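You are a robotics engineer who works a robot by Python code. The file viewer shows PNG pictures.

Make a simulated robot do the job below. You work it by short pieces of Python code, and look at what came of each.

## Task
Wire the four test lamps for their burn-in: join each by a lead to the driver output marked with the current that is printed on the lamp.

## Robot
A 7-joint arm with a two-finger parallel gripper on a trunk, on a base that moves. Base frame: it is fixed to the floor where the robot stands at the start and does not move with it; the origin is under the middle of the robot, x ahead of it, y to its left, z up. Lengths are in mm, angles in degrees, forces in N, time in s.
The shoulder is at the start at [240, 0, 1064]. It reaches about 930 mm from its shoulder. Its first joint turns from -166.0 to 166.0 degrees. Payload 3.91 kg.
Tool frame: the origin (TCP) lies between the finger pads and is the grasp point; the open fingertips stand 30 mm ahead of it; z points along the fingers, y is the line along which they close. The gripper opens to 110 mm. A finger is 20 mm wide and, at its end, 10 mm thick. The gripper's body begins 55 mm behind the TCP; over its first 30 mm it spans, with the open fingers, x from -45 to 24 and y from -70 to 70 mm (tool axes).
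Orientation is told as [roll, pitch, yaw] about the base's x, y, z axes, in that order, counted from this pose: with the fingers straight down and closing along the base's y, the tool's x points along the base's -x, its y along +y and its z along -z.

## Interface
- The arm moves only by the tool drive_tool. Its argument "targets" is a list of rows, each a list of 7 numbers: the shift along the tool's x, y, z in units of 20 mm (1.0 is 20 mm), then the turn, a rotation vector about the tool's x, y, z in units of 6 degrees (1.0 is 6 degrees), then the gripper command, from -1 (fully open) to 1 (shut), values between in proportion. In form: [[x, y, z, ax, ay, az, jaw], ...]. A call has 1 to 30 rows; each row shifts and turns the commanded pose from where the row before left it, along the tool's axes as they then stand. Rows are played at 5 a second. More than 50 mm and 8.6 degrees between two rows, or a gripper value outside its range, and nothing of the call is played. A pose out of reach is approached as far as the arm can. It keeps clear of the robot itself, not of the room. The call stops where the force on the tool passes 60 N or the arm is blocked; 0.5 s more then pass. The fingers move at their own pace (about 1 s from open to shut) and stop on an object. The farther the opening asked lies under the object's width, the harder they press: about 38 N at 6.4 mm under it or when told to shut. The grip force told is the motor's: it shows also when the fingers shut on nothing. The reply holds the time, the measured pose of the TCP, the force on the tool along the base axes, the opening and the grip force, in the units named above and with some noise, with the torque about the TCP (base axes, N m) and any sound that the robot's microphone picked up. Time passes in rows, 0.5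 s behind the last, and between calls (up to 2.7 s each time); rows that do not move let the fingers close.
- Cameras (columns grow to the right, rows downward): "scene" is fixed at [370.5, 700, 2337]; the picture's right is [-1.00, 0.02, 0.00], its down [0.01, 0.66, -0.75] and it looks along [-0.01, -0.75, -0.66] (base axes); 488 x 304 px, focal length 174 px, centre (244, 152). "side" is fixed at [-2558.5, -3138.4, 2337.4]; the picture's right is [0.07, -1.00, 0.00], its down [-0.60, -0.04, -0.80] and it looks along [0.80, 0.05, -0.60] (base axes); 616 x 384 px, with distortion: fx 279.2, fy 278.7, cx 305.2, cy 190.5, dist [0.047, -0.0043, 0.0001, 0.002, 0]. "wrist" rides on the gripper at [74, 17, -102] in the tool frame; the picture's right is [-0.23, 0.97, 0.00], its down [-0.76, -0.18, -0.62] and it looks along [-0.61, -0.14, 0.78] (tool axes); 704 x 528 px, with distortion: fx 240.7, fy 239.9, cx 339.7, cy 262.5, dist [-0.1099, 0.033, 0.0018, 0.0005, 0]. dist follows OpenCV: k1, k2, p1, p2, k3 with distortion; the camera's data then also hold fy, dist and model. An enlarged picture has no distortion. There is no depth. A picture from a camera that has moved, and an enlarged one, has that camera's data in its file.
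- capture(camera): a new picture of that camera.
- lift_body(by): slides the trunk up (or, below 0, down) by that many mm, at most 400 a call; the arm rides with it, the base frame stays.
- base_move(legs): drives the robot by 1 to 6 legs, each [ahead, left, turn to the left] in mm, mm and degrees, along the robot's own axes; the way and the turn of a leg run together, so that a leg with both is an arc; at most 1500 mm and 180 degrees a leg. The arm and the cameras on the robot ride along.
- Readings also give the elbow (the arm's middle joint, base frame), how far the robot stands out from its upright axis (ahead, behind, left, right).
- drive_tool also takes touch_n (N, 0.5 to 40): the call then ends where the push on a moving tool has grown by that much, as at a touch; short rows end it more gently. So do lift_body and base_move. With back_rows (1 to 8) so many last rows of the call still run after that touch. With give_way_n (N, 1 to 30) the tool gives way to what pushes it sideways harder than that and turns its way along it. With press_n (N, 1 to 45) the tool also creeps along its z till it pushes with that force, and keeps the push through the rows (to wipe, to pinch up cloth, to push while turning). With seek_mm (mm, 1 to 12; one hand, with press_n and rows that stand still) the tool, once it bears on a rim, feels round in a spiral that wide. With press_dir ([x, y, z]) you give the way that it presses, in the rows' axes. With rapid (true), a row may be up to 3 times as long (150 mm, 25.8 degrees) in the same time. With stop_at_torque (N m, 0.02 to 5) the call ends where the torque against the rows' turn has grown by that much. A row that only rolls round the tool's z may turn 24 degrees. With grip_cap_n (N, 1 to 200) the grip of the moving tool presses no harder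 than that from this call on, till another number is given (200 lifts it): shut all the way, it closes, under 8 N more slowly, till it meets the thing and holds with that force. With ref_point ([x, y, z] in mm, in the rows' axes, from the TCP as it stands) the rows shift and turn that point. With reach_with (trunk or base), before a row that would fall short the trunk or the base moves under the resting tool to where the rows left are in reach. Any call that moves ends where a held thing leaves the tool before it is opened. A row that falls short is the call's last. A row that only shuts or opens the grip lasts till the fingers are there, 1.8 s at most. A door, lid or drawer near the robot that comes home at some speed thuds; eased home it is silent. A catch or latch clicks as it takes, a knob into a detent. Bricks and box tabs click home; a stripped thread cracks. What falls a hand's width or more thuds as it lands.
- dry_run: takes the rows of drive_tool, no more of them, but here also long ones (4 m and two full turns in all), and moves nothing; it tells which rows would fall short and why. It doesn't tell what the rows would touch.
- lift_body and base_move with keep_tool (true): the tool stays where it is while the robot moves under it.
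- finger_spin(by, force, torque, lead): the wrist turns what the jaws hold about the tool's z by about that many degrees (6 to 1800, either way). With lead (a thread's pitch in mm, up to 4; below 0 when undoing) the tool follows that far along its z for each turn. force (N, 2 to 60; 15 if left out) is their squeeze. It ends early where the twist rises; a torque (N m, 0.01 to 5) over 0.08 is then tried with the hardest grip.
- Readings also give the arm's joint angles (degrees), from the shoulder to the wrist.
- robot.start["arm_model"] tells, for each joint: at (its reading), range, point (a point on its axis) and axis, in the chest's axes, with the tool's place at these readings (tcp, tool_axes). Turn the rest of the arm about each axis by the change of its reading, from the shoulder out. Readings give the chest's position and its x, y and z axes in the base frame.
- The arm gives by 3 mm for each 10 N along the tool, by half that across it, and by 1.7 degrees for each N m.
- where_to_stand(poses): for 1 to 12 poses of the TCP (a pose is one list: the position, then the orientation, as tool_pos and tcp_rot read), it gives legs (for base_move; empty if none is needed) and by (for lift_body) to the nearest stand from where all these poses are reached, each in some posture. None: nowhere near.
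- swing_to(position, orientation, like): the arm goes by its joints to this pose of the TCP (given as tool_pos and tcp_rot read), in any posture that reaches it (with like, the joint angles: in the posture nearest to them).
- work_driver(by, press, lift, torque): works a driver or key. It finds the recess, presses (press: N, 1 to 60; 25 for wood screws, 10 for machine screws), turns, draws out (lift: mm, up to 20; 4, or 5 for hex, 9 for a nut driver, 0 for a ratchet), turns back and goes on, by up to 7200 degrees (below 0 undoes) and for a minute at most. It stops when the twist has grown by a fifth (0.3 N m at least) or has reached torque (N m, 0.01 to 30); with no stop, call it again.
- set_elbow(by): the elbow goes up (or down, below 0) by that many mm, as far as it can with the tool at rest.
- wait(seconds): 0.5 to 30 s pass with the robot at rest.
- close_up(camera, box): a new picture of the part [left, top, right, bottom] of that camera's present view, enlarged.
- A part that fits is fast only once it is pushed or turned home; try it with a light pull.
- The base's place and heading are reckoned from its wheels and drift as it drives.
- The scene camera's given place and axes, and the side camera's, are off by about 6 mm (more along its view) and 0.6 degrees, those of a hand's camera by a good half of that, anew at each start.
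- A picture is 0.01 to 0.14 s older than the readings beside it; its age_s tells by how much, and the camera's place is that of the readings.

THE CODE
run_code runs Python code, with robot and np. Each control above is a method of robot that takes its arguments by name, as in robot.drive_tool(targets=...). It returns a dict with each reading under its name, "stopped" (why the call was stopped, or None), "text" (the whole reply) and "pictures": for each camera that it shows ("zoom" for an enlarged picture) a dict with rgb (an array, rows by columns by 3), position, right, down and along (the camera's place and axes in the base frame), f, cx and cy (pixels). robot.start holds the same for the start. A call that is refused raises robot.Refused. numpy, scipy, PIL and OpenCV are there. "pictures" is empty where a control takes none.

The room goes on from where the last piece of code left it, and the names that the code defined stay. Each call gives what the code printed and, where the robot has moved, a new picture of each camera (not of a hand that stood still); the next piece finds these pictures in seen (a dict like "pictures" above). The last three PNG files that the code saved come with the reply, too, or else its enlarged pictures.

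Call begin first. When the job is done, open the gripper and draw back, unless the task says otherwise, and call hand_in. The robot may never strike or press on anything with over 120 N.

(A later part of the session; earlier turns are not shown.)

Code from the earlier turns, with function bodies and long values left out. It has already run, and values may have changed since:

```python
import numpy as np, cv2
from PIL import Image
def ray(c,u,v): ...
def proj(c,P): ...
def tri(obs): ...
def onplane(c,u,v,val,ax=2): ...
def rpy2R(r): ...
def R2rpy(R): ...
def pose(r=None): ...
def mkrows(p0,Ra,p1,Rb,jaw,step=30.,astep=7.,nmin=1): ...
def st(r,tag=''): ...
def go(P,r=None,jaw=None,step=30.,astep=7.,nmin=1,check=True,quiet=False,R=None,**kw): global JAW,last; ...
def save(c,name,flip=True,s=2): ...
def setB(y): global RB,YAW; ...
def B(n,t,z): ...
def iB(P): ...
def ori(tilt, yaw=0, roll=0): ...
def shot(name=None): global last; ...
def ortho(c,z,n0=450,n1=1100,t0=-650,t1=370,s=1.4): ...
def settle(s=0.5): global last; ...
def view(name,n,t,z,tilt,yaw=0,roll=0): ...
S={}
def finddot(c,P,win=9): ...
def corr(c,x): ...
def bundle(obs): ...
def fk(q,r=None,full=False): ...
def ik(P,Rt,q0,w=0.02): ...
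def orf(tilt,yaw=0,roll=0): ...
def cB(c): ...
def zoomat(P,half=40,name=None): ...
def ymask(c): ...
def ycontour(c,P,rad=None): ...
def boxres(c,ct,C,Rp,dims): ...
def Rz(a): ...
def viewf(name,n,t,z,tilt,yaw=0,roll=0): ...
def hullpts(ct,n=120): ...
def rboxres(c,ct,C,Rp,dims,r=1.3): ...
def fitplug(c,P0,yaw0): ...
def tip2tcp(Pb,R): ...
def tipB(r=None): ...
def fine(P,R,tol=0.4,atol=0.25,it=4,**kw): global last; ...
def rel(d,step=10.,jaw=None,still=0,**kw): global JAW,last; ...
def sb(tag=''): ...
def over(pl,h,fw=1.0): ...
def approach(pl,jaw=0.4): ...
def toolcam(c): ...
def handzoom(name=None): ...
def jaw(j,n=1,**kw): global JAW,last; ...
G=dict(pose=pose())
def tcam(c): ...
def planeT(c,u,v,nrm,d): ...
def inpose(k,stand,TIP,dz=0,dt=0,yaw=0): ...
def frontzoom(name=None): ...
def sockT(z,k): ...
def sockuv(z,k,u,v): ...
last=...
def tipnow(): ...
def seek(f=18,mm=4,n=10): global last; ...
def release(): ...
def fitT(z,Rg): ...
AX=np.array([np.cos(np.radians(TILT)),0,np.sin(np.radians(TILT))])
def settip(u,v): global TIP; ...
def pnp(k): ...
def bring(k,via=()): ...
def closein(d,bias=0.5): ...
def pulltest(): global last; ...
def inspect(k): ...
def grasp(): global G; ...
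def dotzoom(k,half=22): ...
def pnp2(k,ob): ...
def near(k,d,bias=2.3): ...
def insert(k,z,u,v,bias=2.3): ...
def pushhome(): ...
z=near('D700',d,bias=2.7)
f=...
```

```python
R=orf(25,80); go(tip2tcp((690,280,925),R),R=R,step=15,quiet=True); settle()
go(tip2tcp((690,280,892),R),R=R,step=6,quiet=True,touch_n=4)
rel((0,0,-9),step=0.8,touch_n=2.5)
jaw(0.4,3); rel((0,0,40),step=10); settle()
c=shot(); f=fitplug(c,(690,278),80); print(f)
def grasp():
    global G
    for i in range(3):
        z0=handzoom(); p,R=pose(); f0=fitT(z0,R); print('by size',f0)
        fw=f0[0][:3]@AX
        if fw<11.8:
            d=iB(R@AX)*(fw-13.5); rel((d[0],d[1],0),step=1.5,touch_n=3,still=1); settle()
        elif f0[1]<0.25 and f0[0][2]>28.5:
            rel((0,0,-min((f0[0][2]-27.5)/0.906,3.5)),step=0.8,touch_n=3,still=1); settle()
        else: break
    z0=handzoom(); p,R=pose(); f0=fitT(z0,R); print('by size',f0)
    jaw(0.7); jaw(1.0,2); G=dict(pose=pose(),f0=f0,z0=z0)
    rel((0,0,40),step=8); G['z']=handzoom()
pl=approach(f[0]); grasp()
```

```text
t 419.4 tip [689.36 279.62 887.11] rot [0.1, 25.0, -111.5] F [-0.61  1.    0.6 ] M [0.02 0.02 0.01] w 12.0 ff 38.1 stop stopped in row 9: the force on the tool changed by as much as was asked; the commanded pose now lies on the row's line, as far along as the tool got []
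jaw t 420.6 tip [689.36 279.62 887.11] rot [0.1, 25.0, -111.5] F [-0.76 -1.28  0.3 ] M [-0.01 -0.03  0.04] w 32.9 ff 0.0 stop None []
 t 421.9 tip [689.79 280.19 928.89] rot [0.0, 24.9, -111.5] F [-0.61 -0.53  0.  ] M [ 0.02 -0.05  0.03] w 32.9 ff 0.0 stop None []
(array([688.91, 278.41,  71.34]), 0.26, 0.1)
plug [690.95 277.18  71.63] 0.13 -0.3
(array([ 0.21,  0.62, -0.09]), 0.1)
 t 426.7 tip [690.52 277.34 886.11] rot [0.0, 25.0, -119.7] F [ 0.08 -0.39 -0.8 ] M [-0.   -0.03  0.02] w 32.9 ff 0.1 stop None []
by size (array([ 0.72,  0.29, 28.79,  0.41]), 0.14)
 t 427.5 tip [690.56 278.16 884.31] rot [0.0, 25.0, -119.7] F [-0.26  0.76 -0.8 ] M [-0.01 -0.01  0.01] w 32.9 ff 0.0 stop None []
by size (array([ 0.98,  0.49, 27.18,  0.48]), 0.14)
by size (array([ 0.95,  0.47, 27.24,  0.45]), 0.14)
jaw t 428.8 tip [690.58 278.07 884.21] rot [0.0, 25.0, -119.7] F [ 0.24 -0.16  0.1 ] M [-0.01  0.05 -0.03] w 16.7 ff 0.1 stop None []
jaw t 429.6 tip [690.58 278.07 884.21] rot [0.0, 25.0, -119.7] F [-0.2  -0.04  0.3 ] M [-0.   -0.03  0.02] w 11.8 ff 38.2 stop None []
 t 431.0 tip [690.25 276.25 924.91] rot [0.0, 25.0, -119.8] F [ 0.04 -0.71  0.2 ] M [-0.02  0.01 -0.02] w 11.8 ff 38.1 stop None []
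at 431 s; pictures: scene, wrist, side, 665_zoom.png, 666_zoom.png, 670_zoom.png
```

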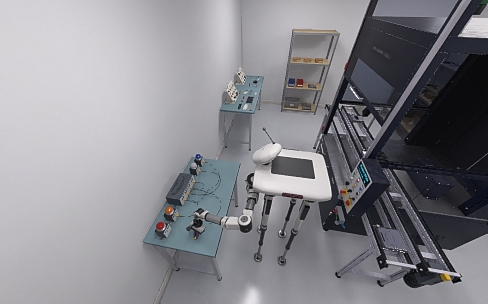

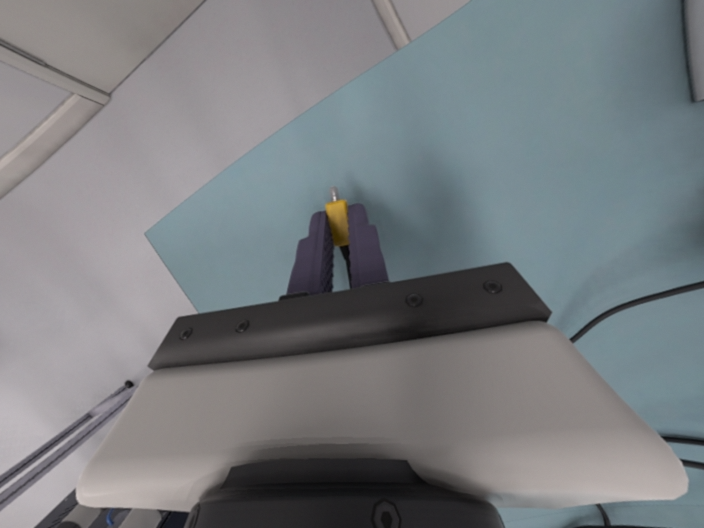

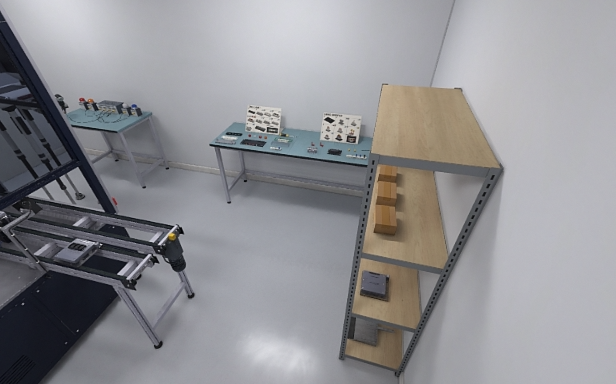

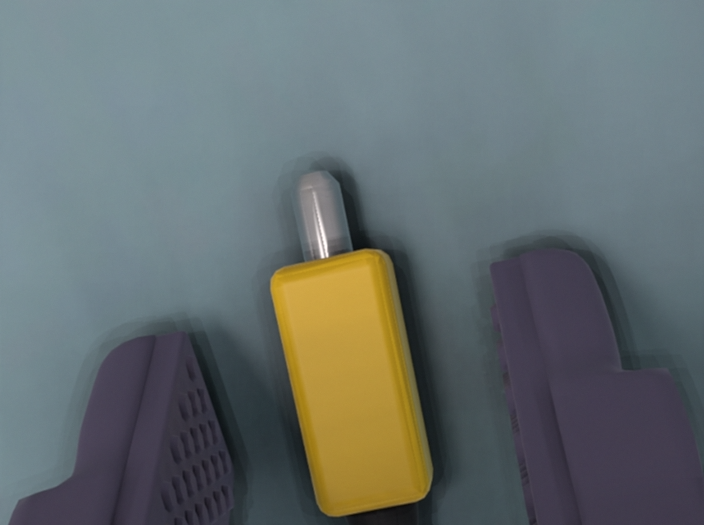

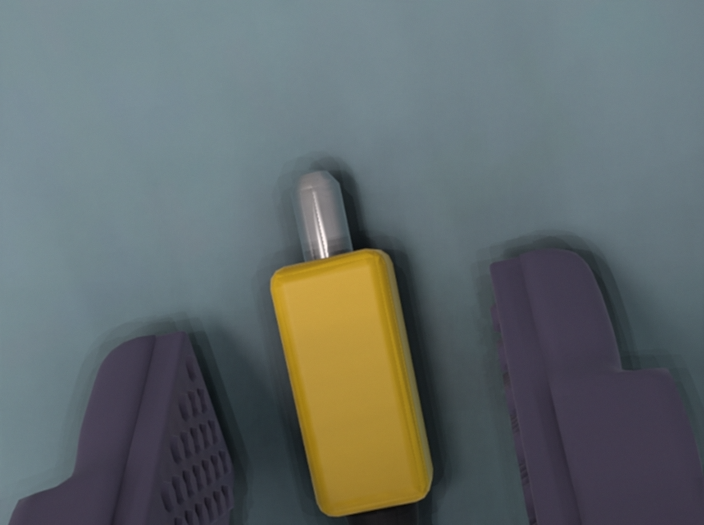

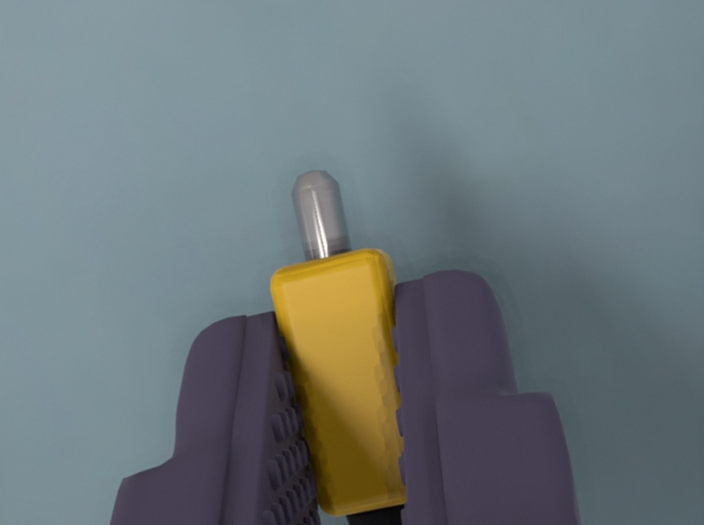

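```python
settip(314,170)
d=bring('L700',via=[((770,268,950),25)]); z=near('L700',d,bias=2.5)
```

```text
TIP [21.76  1.12 36.94]
 t 436.0 tip [877.66 265.63 921.73] rot [-0.1, 25.1, 168.7] F [ 0.65 -0.18 -0.7 ] M [ 0.03 -0.04  0.01] w 11.8 ff 38.3 stop None []
['L700'] corr [-1.83  0.77 -0.49] [0.01 0.02 0.01] res 0.2 tip->sock [34.85 -0.56 -0.56]
sock px [ 15.4 314.   92.  580. ] pred 310.2 106.9 tip->sock [34.75 -0.74 -1.07]
 t 437.6 tip [899.96 265.35 925.63] rot [-0.1, 25.1, 168.7] F [ 0.33 -0.14 -0.1 ] M [-0.01 -0.02  0.  ] w 11.8 ff 38.6 stop None []
[922.61 264.29 928.57]
pred [345.48 273.32] tip px [359.61 342.75]
at 438 s; pictures: scene, wrist, side, 680_zoom.png, 682_zoom.png
```

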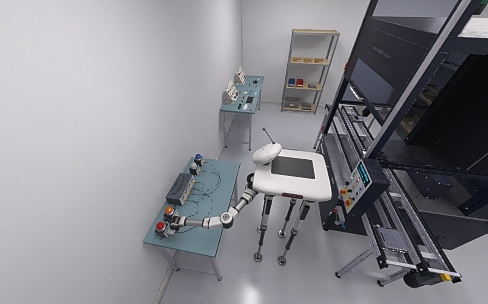

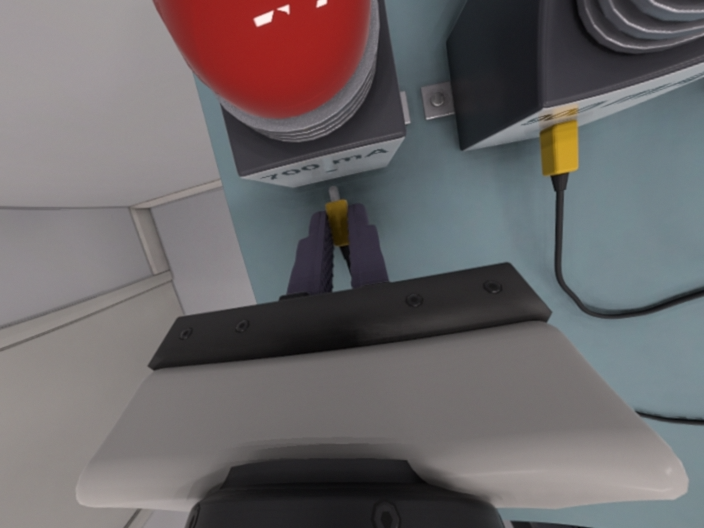

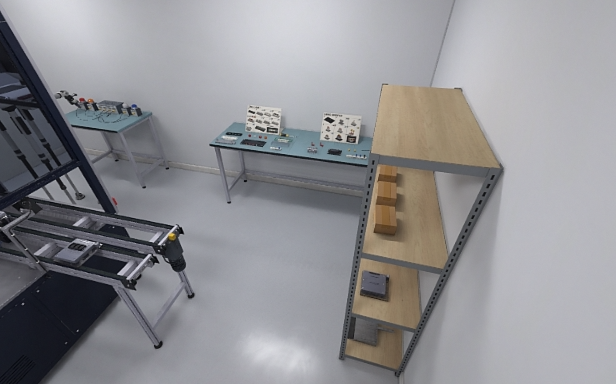

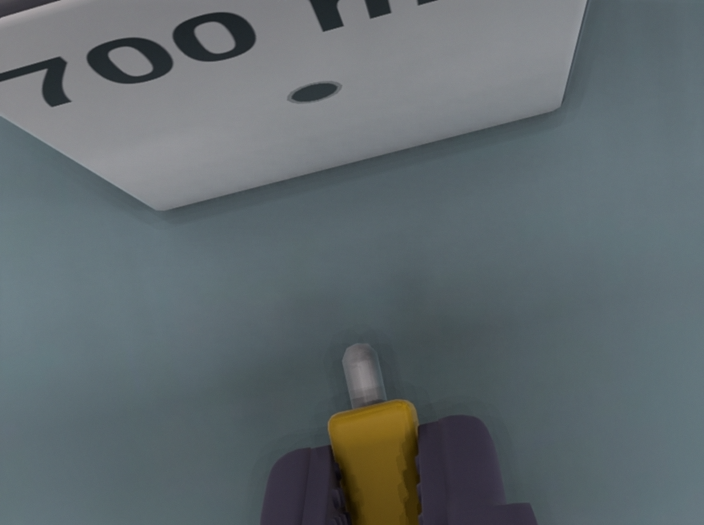

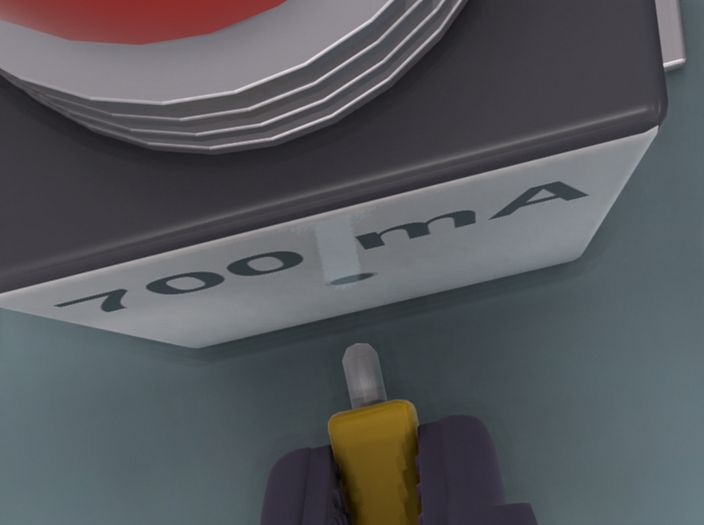

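```python
insert('L700',z,349.5,278.5,bias=4.6)
```

```text
d [ 9.86  0.07 -4.97]
 t 438.7 tip [904.8  265.1  922.83] rot [-0.1, 25.1, 168.7] F [0.29 0.06 0.  ] M [-0.02 -0.    0.02] w 11.8 ff 38.4 stop None []
[927.45 264.05 925.77]
 t 441.4 tip [913.34 264.07 923.54] rot [0.2, 24.7, 168.3] F [-0.6  -2.57 -0.3 ] M [-0.05 -0.   -0.11] w 11.8 ff 37.7 stop stopped in row 11: the force on the tool changed by as much as was asked; the commanded pose now lies on the row's line, as far along as the tool got []
[936.   262.82 926.33] None
at 441 s; pictures: scene, wrist, side, 686_zoom.png
```

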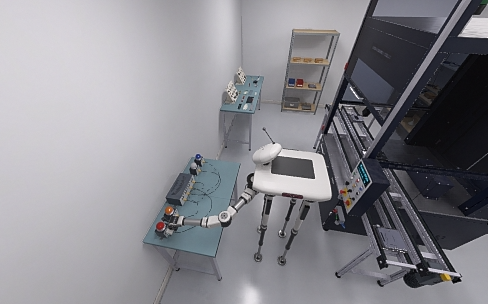

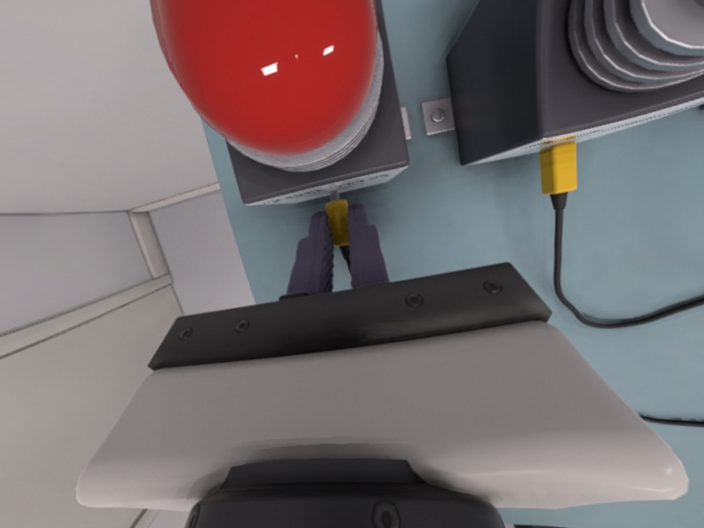

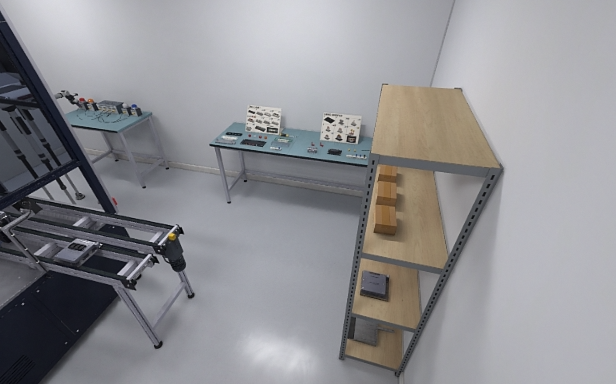

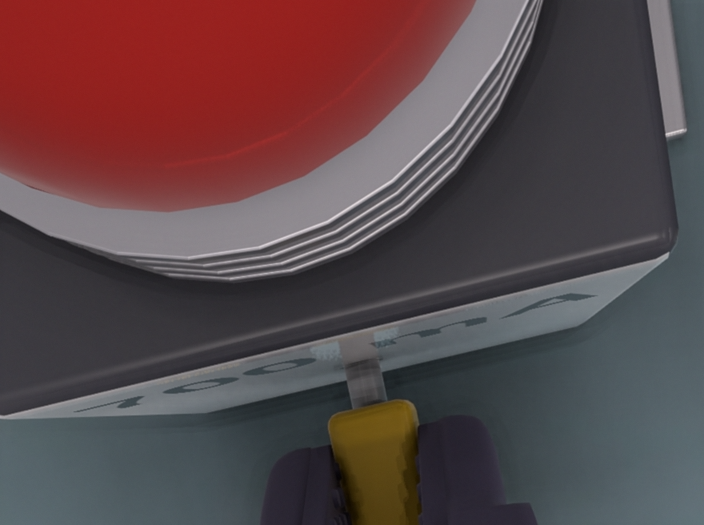

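```python
if pushhome() and pulltest():
    release(); inspect('L700')
    go(tip2tcp((760,100,1080),orf(30,0)),R=orf(30,0),quiet=True,jaw=-1)
    R=orf(45,0); go(tip2tcp((700,-130,1120),R),R=R); settle(); c=shot('fin')
    save(c,'a.png',flip=False)
    zz=robot.close_up(camera='scene',box=[135,145,245,265])
```

```text
t 442.0 tip [913.39 263.94 923.53] rot [-0.1, 25.1, 168.5] F [ 0.61 -1.   -0.5 ] M [-0.04  0.04 -0.03] w 11.8 ff 38.0 stop None []
 t 445.2 tip [920.18 263.94 923.04] rot [0.1, 24.2, 168.4] F [-10.17  -3.69  -2.1 ] M [-0.05  0.31 -0.09] w 11.8 ff 37.9 stop None [('heard', 'snap')]
[942.87 262.75 925.62] snap
  pull 3.0 [-6.41 -0.07 -1.  ] [942.83 262.8  925.5 ] None
  pull 6.0 [ 5.12  0.93 -0.2 ] [943.42 261.9  925.23] None
 t 448.2 tip [920.73 262.99 922.49] rot [-0.1, 24.9, 168.5] F [-2.92 -1.71 -1.1 ] M [-0.01  0.14 -0.04] w 11.8 ff 38.2 stop None []
jaw t 449.6 tip [921.01 263.66 922.59] rot [-0.1, 24.9, 168.5] F [ 0.1  -0.49  0.3 ] M [-0.    0.01  0.02] w 27.7 ff 0.1 stop None []
 t 450.7 tip [914.77 263.67 944.79] rot [0.0, 24.9, 168.5] F [0.67 0.24 0.4 ] M [-0.02  0.01  0.02] w 27.7 ff 0.0 stop None []
 t 456.6 pos [638.3, -257.1, 1143.8] rot [0.1, 45.4, 168.5] F [-0.2, -0.1, -0.1] M [-0.03, -0.01, 0.03] w 109.7 ff 0.1 stop None
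at 457 s; pictures: scene, wrist, side, a.png
```

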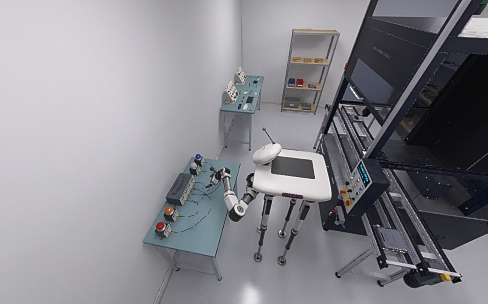

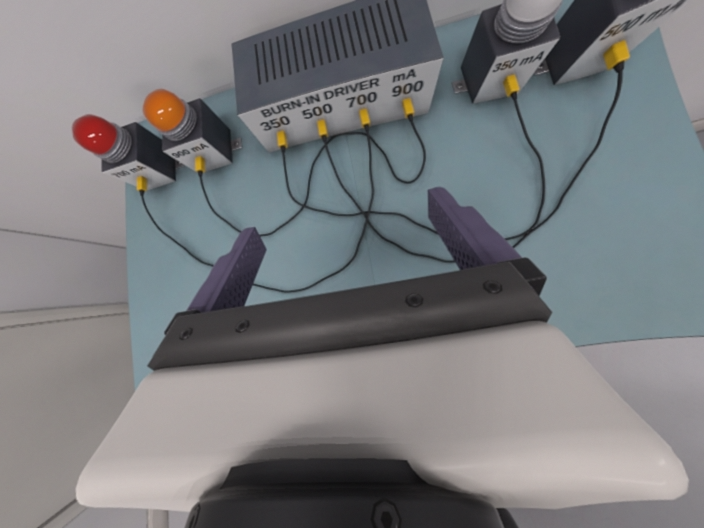

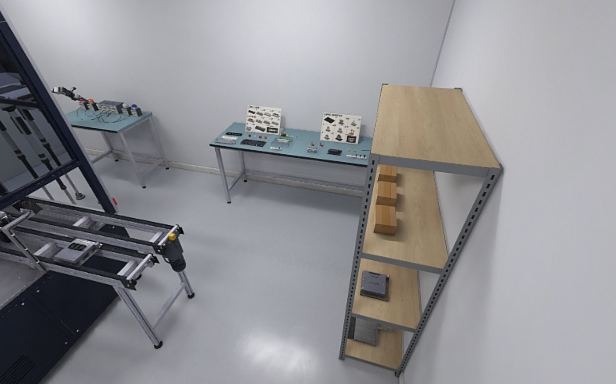

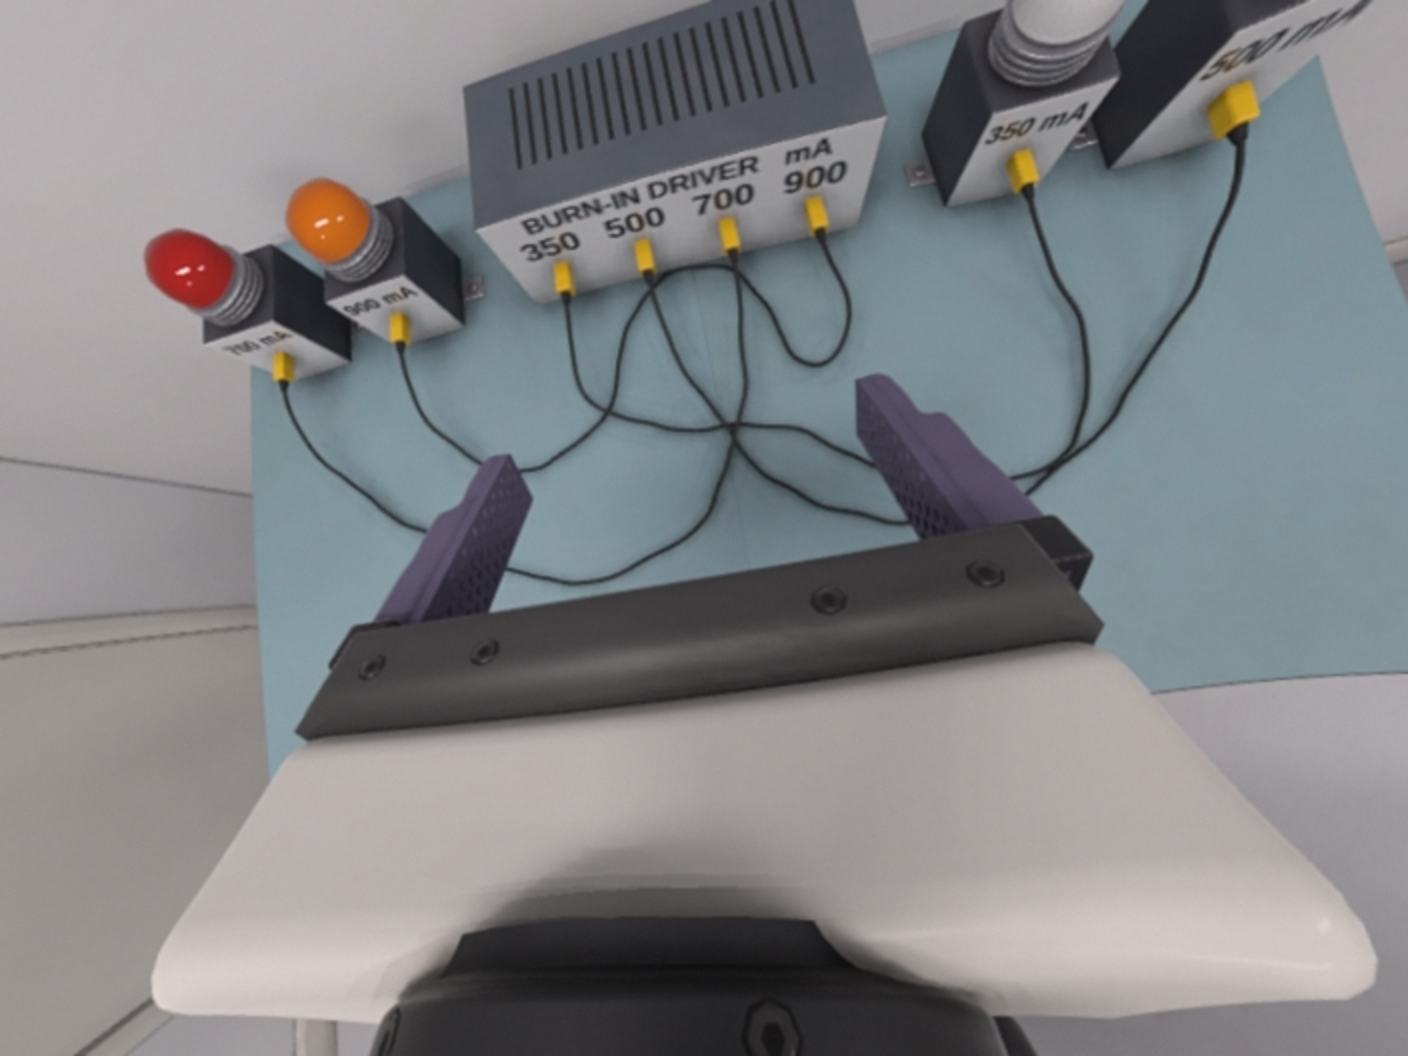

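```python
tiles=[]
for k in ['L700','L900','D350','D500','D700','D900','L350','L500']:
    t=iB(S[k])[1]; R=orf(28,0); go(tip2tcp((870,t+17,985),R),R=R,step=25,quiet=True); settle()
    z=zoomat(S[k]+B(-4,0,8),36); im=np.array(z['rgb'])[:520,100:604].copy(); cv2.putText(im,k,(8,505),0,1.2,(255,0,0),3); tiles.append(im)
Image.fromarray(np.vstack([np.hstack(tiles[:4]),np.hstack(tiles[4:])])).save('a.png')
R=orf(25,0); go(tip2tcp((740,-400,1080),R),R=R,quiet=True); go(tip2tcp((680,-400,1150),R),R=R,jaw=-1); settle(2)
zz=robot.close_up(camera='scene',box=[135,145,245,265]); Image.fromarray(np.array(zz['pictures']['zoom']['rgb'])).resize((976,608),Image.BICUBIC).save('b.png')
zz=robot.close_up(camera='side',box=[70,90,155,140]); Image.fromarray(np.array(zz['pictures']['zoom']['rgb'])).save('c.png')
```

```text
t 479.1 pos [572.2, -527.1, 1174.7] rot [0.0, 24.7, 169.0] F [-0.5, 0.2, 0.2] M [0.02, 0.0, 0.04] w 109.7 ff 0.0 stop None
at 481 s; pictures: scene, wrist, side, b.png, c.png
```

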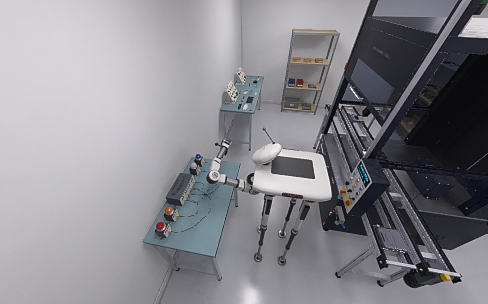

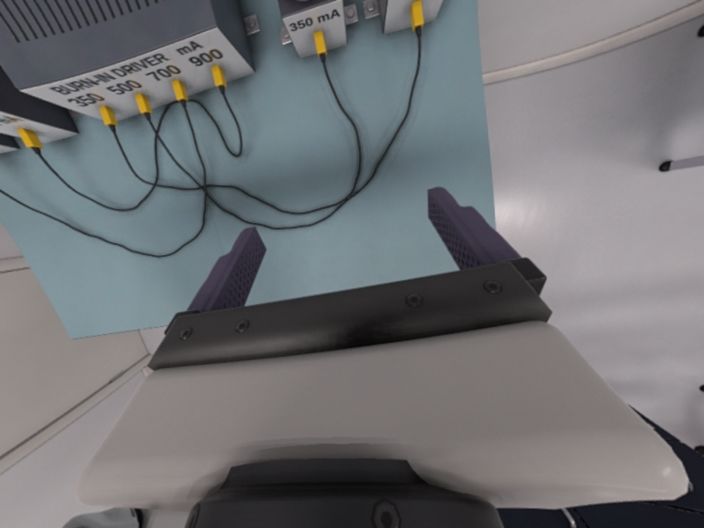

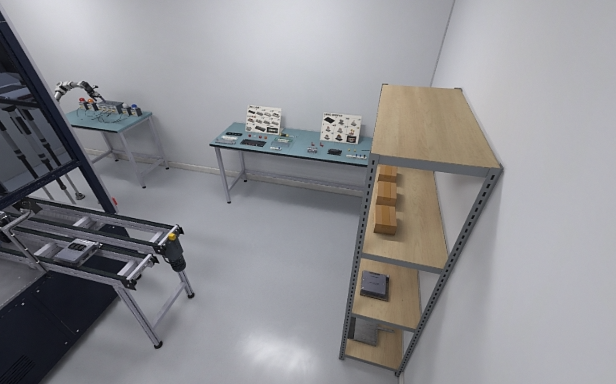

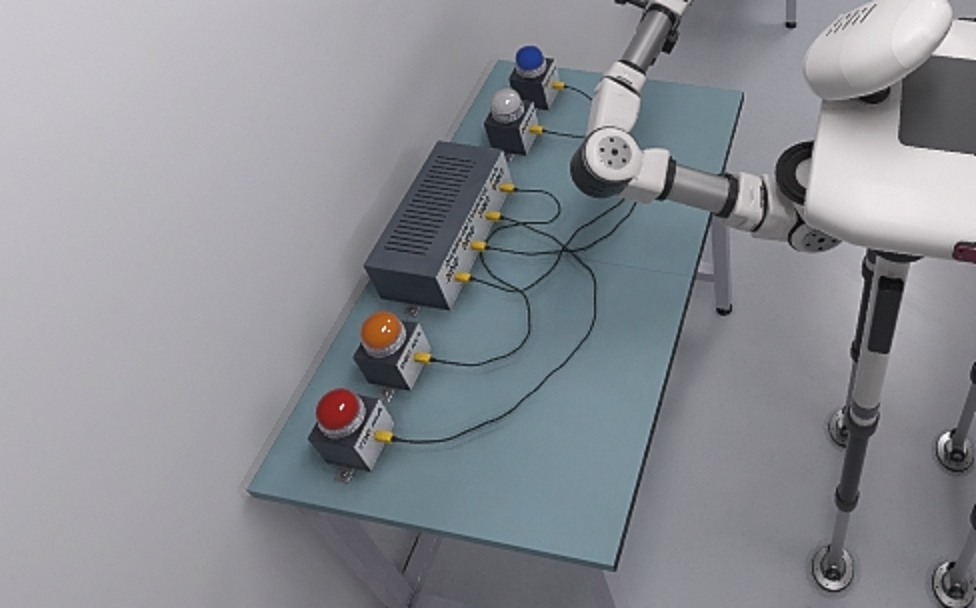

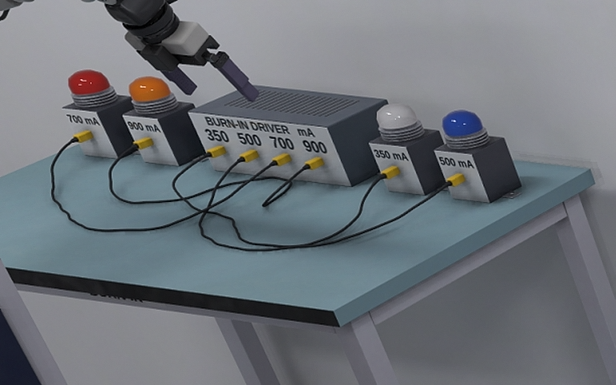

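```python
Image.fromarray(np.vstack([np.hstack(tiles[:4]),np.hstack(tiles[4:])])).resize((1512,780),Image.LANCZOS).save('sheet.png')
```

```text
at 481 s; pictures: sheet.png
```

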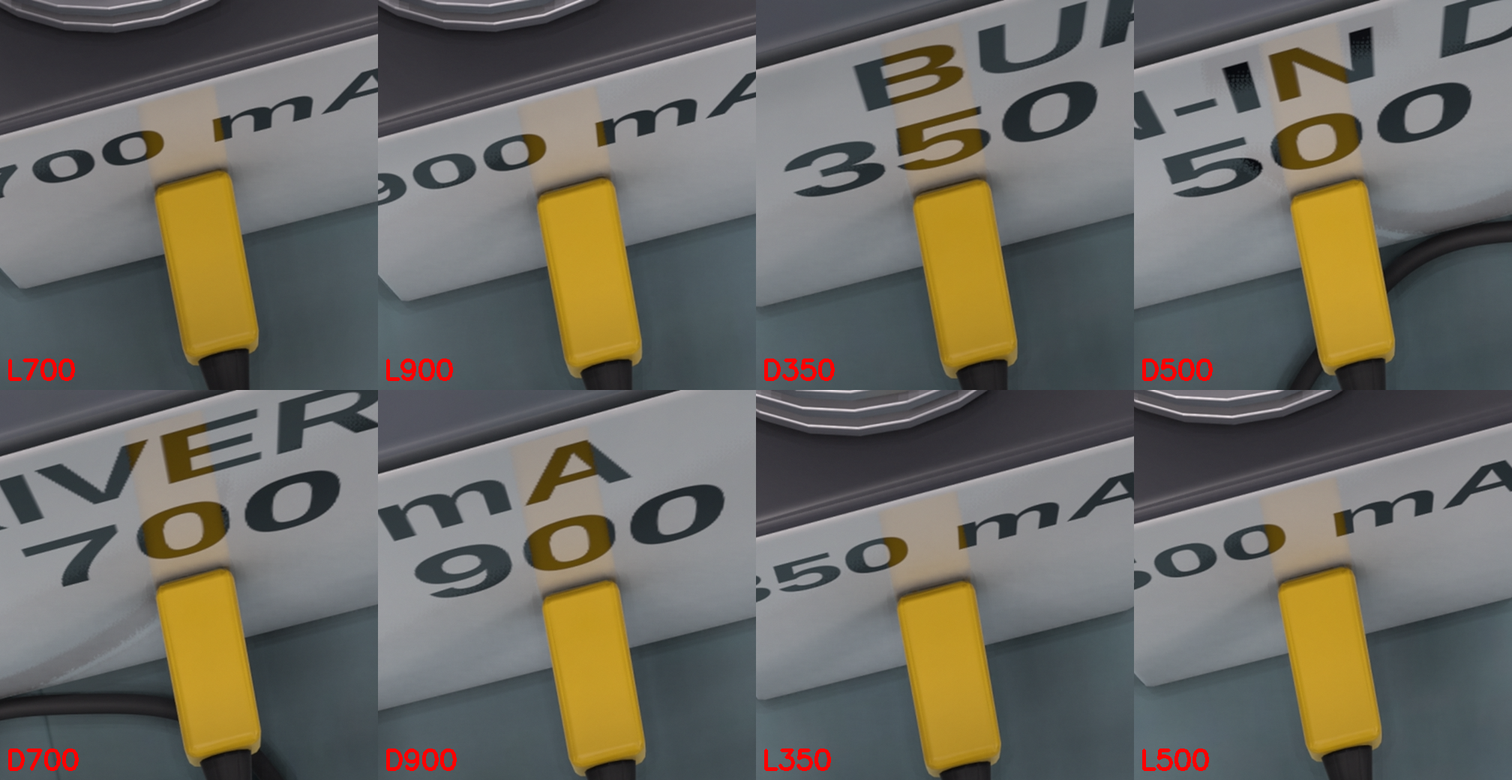

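Request:
hand_in()

```text
Handed in.
```

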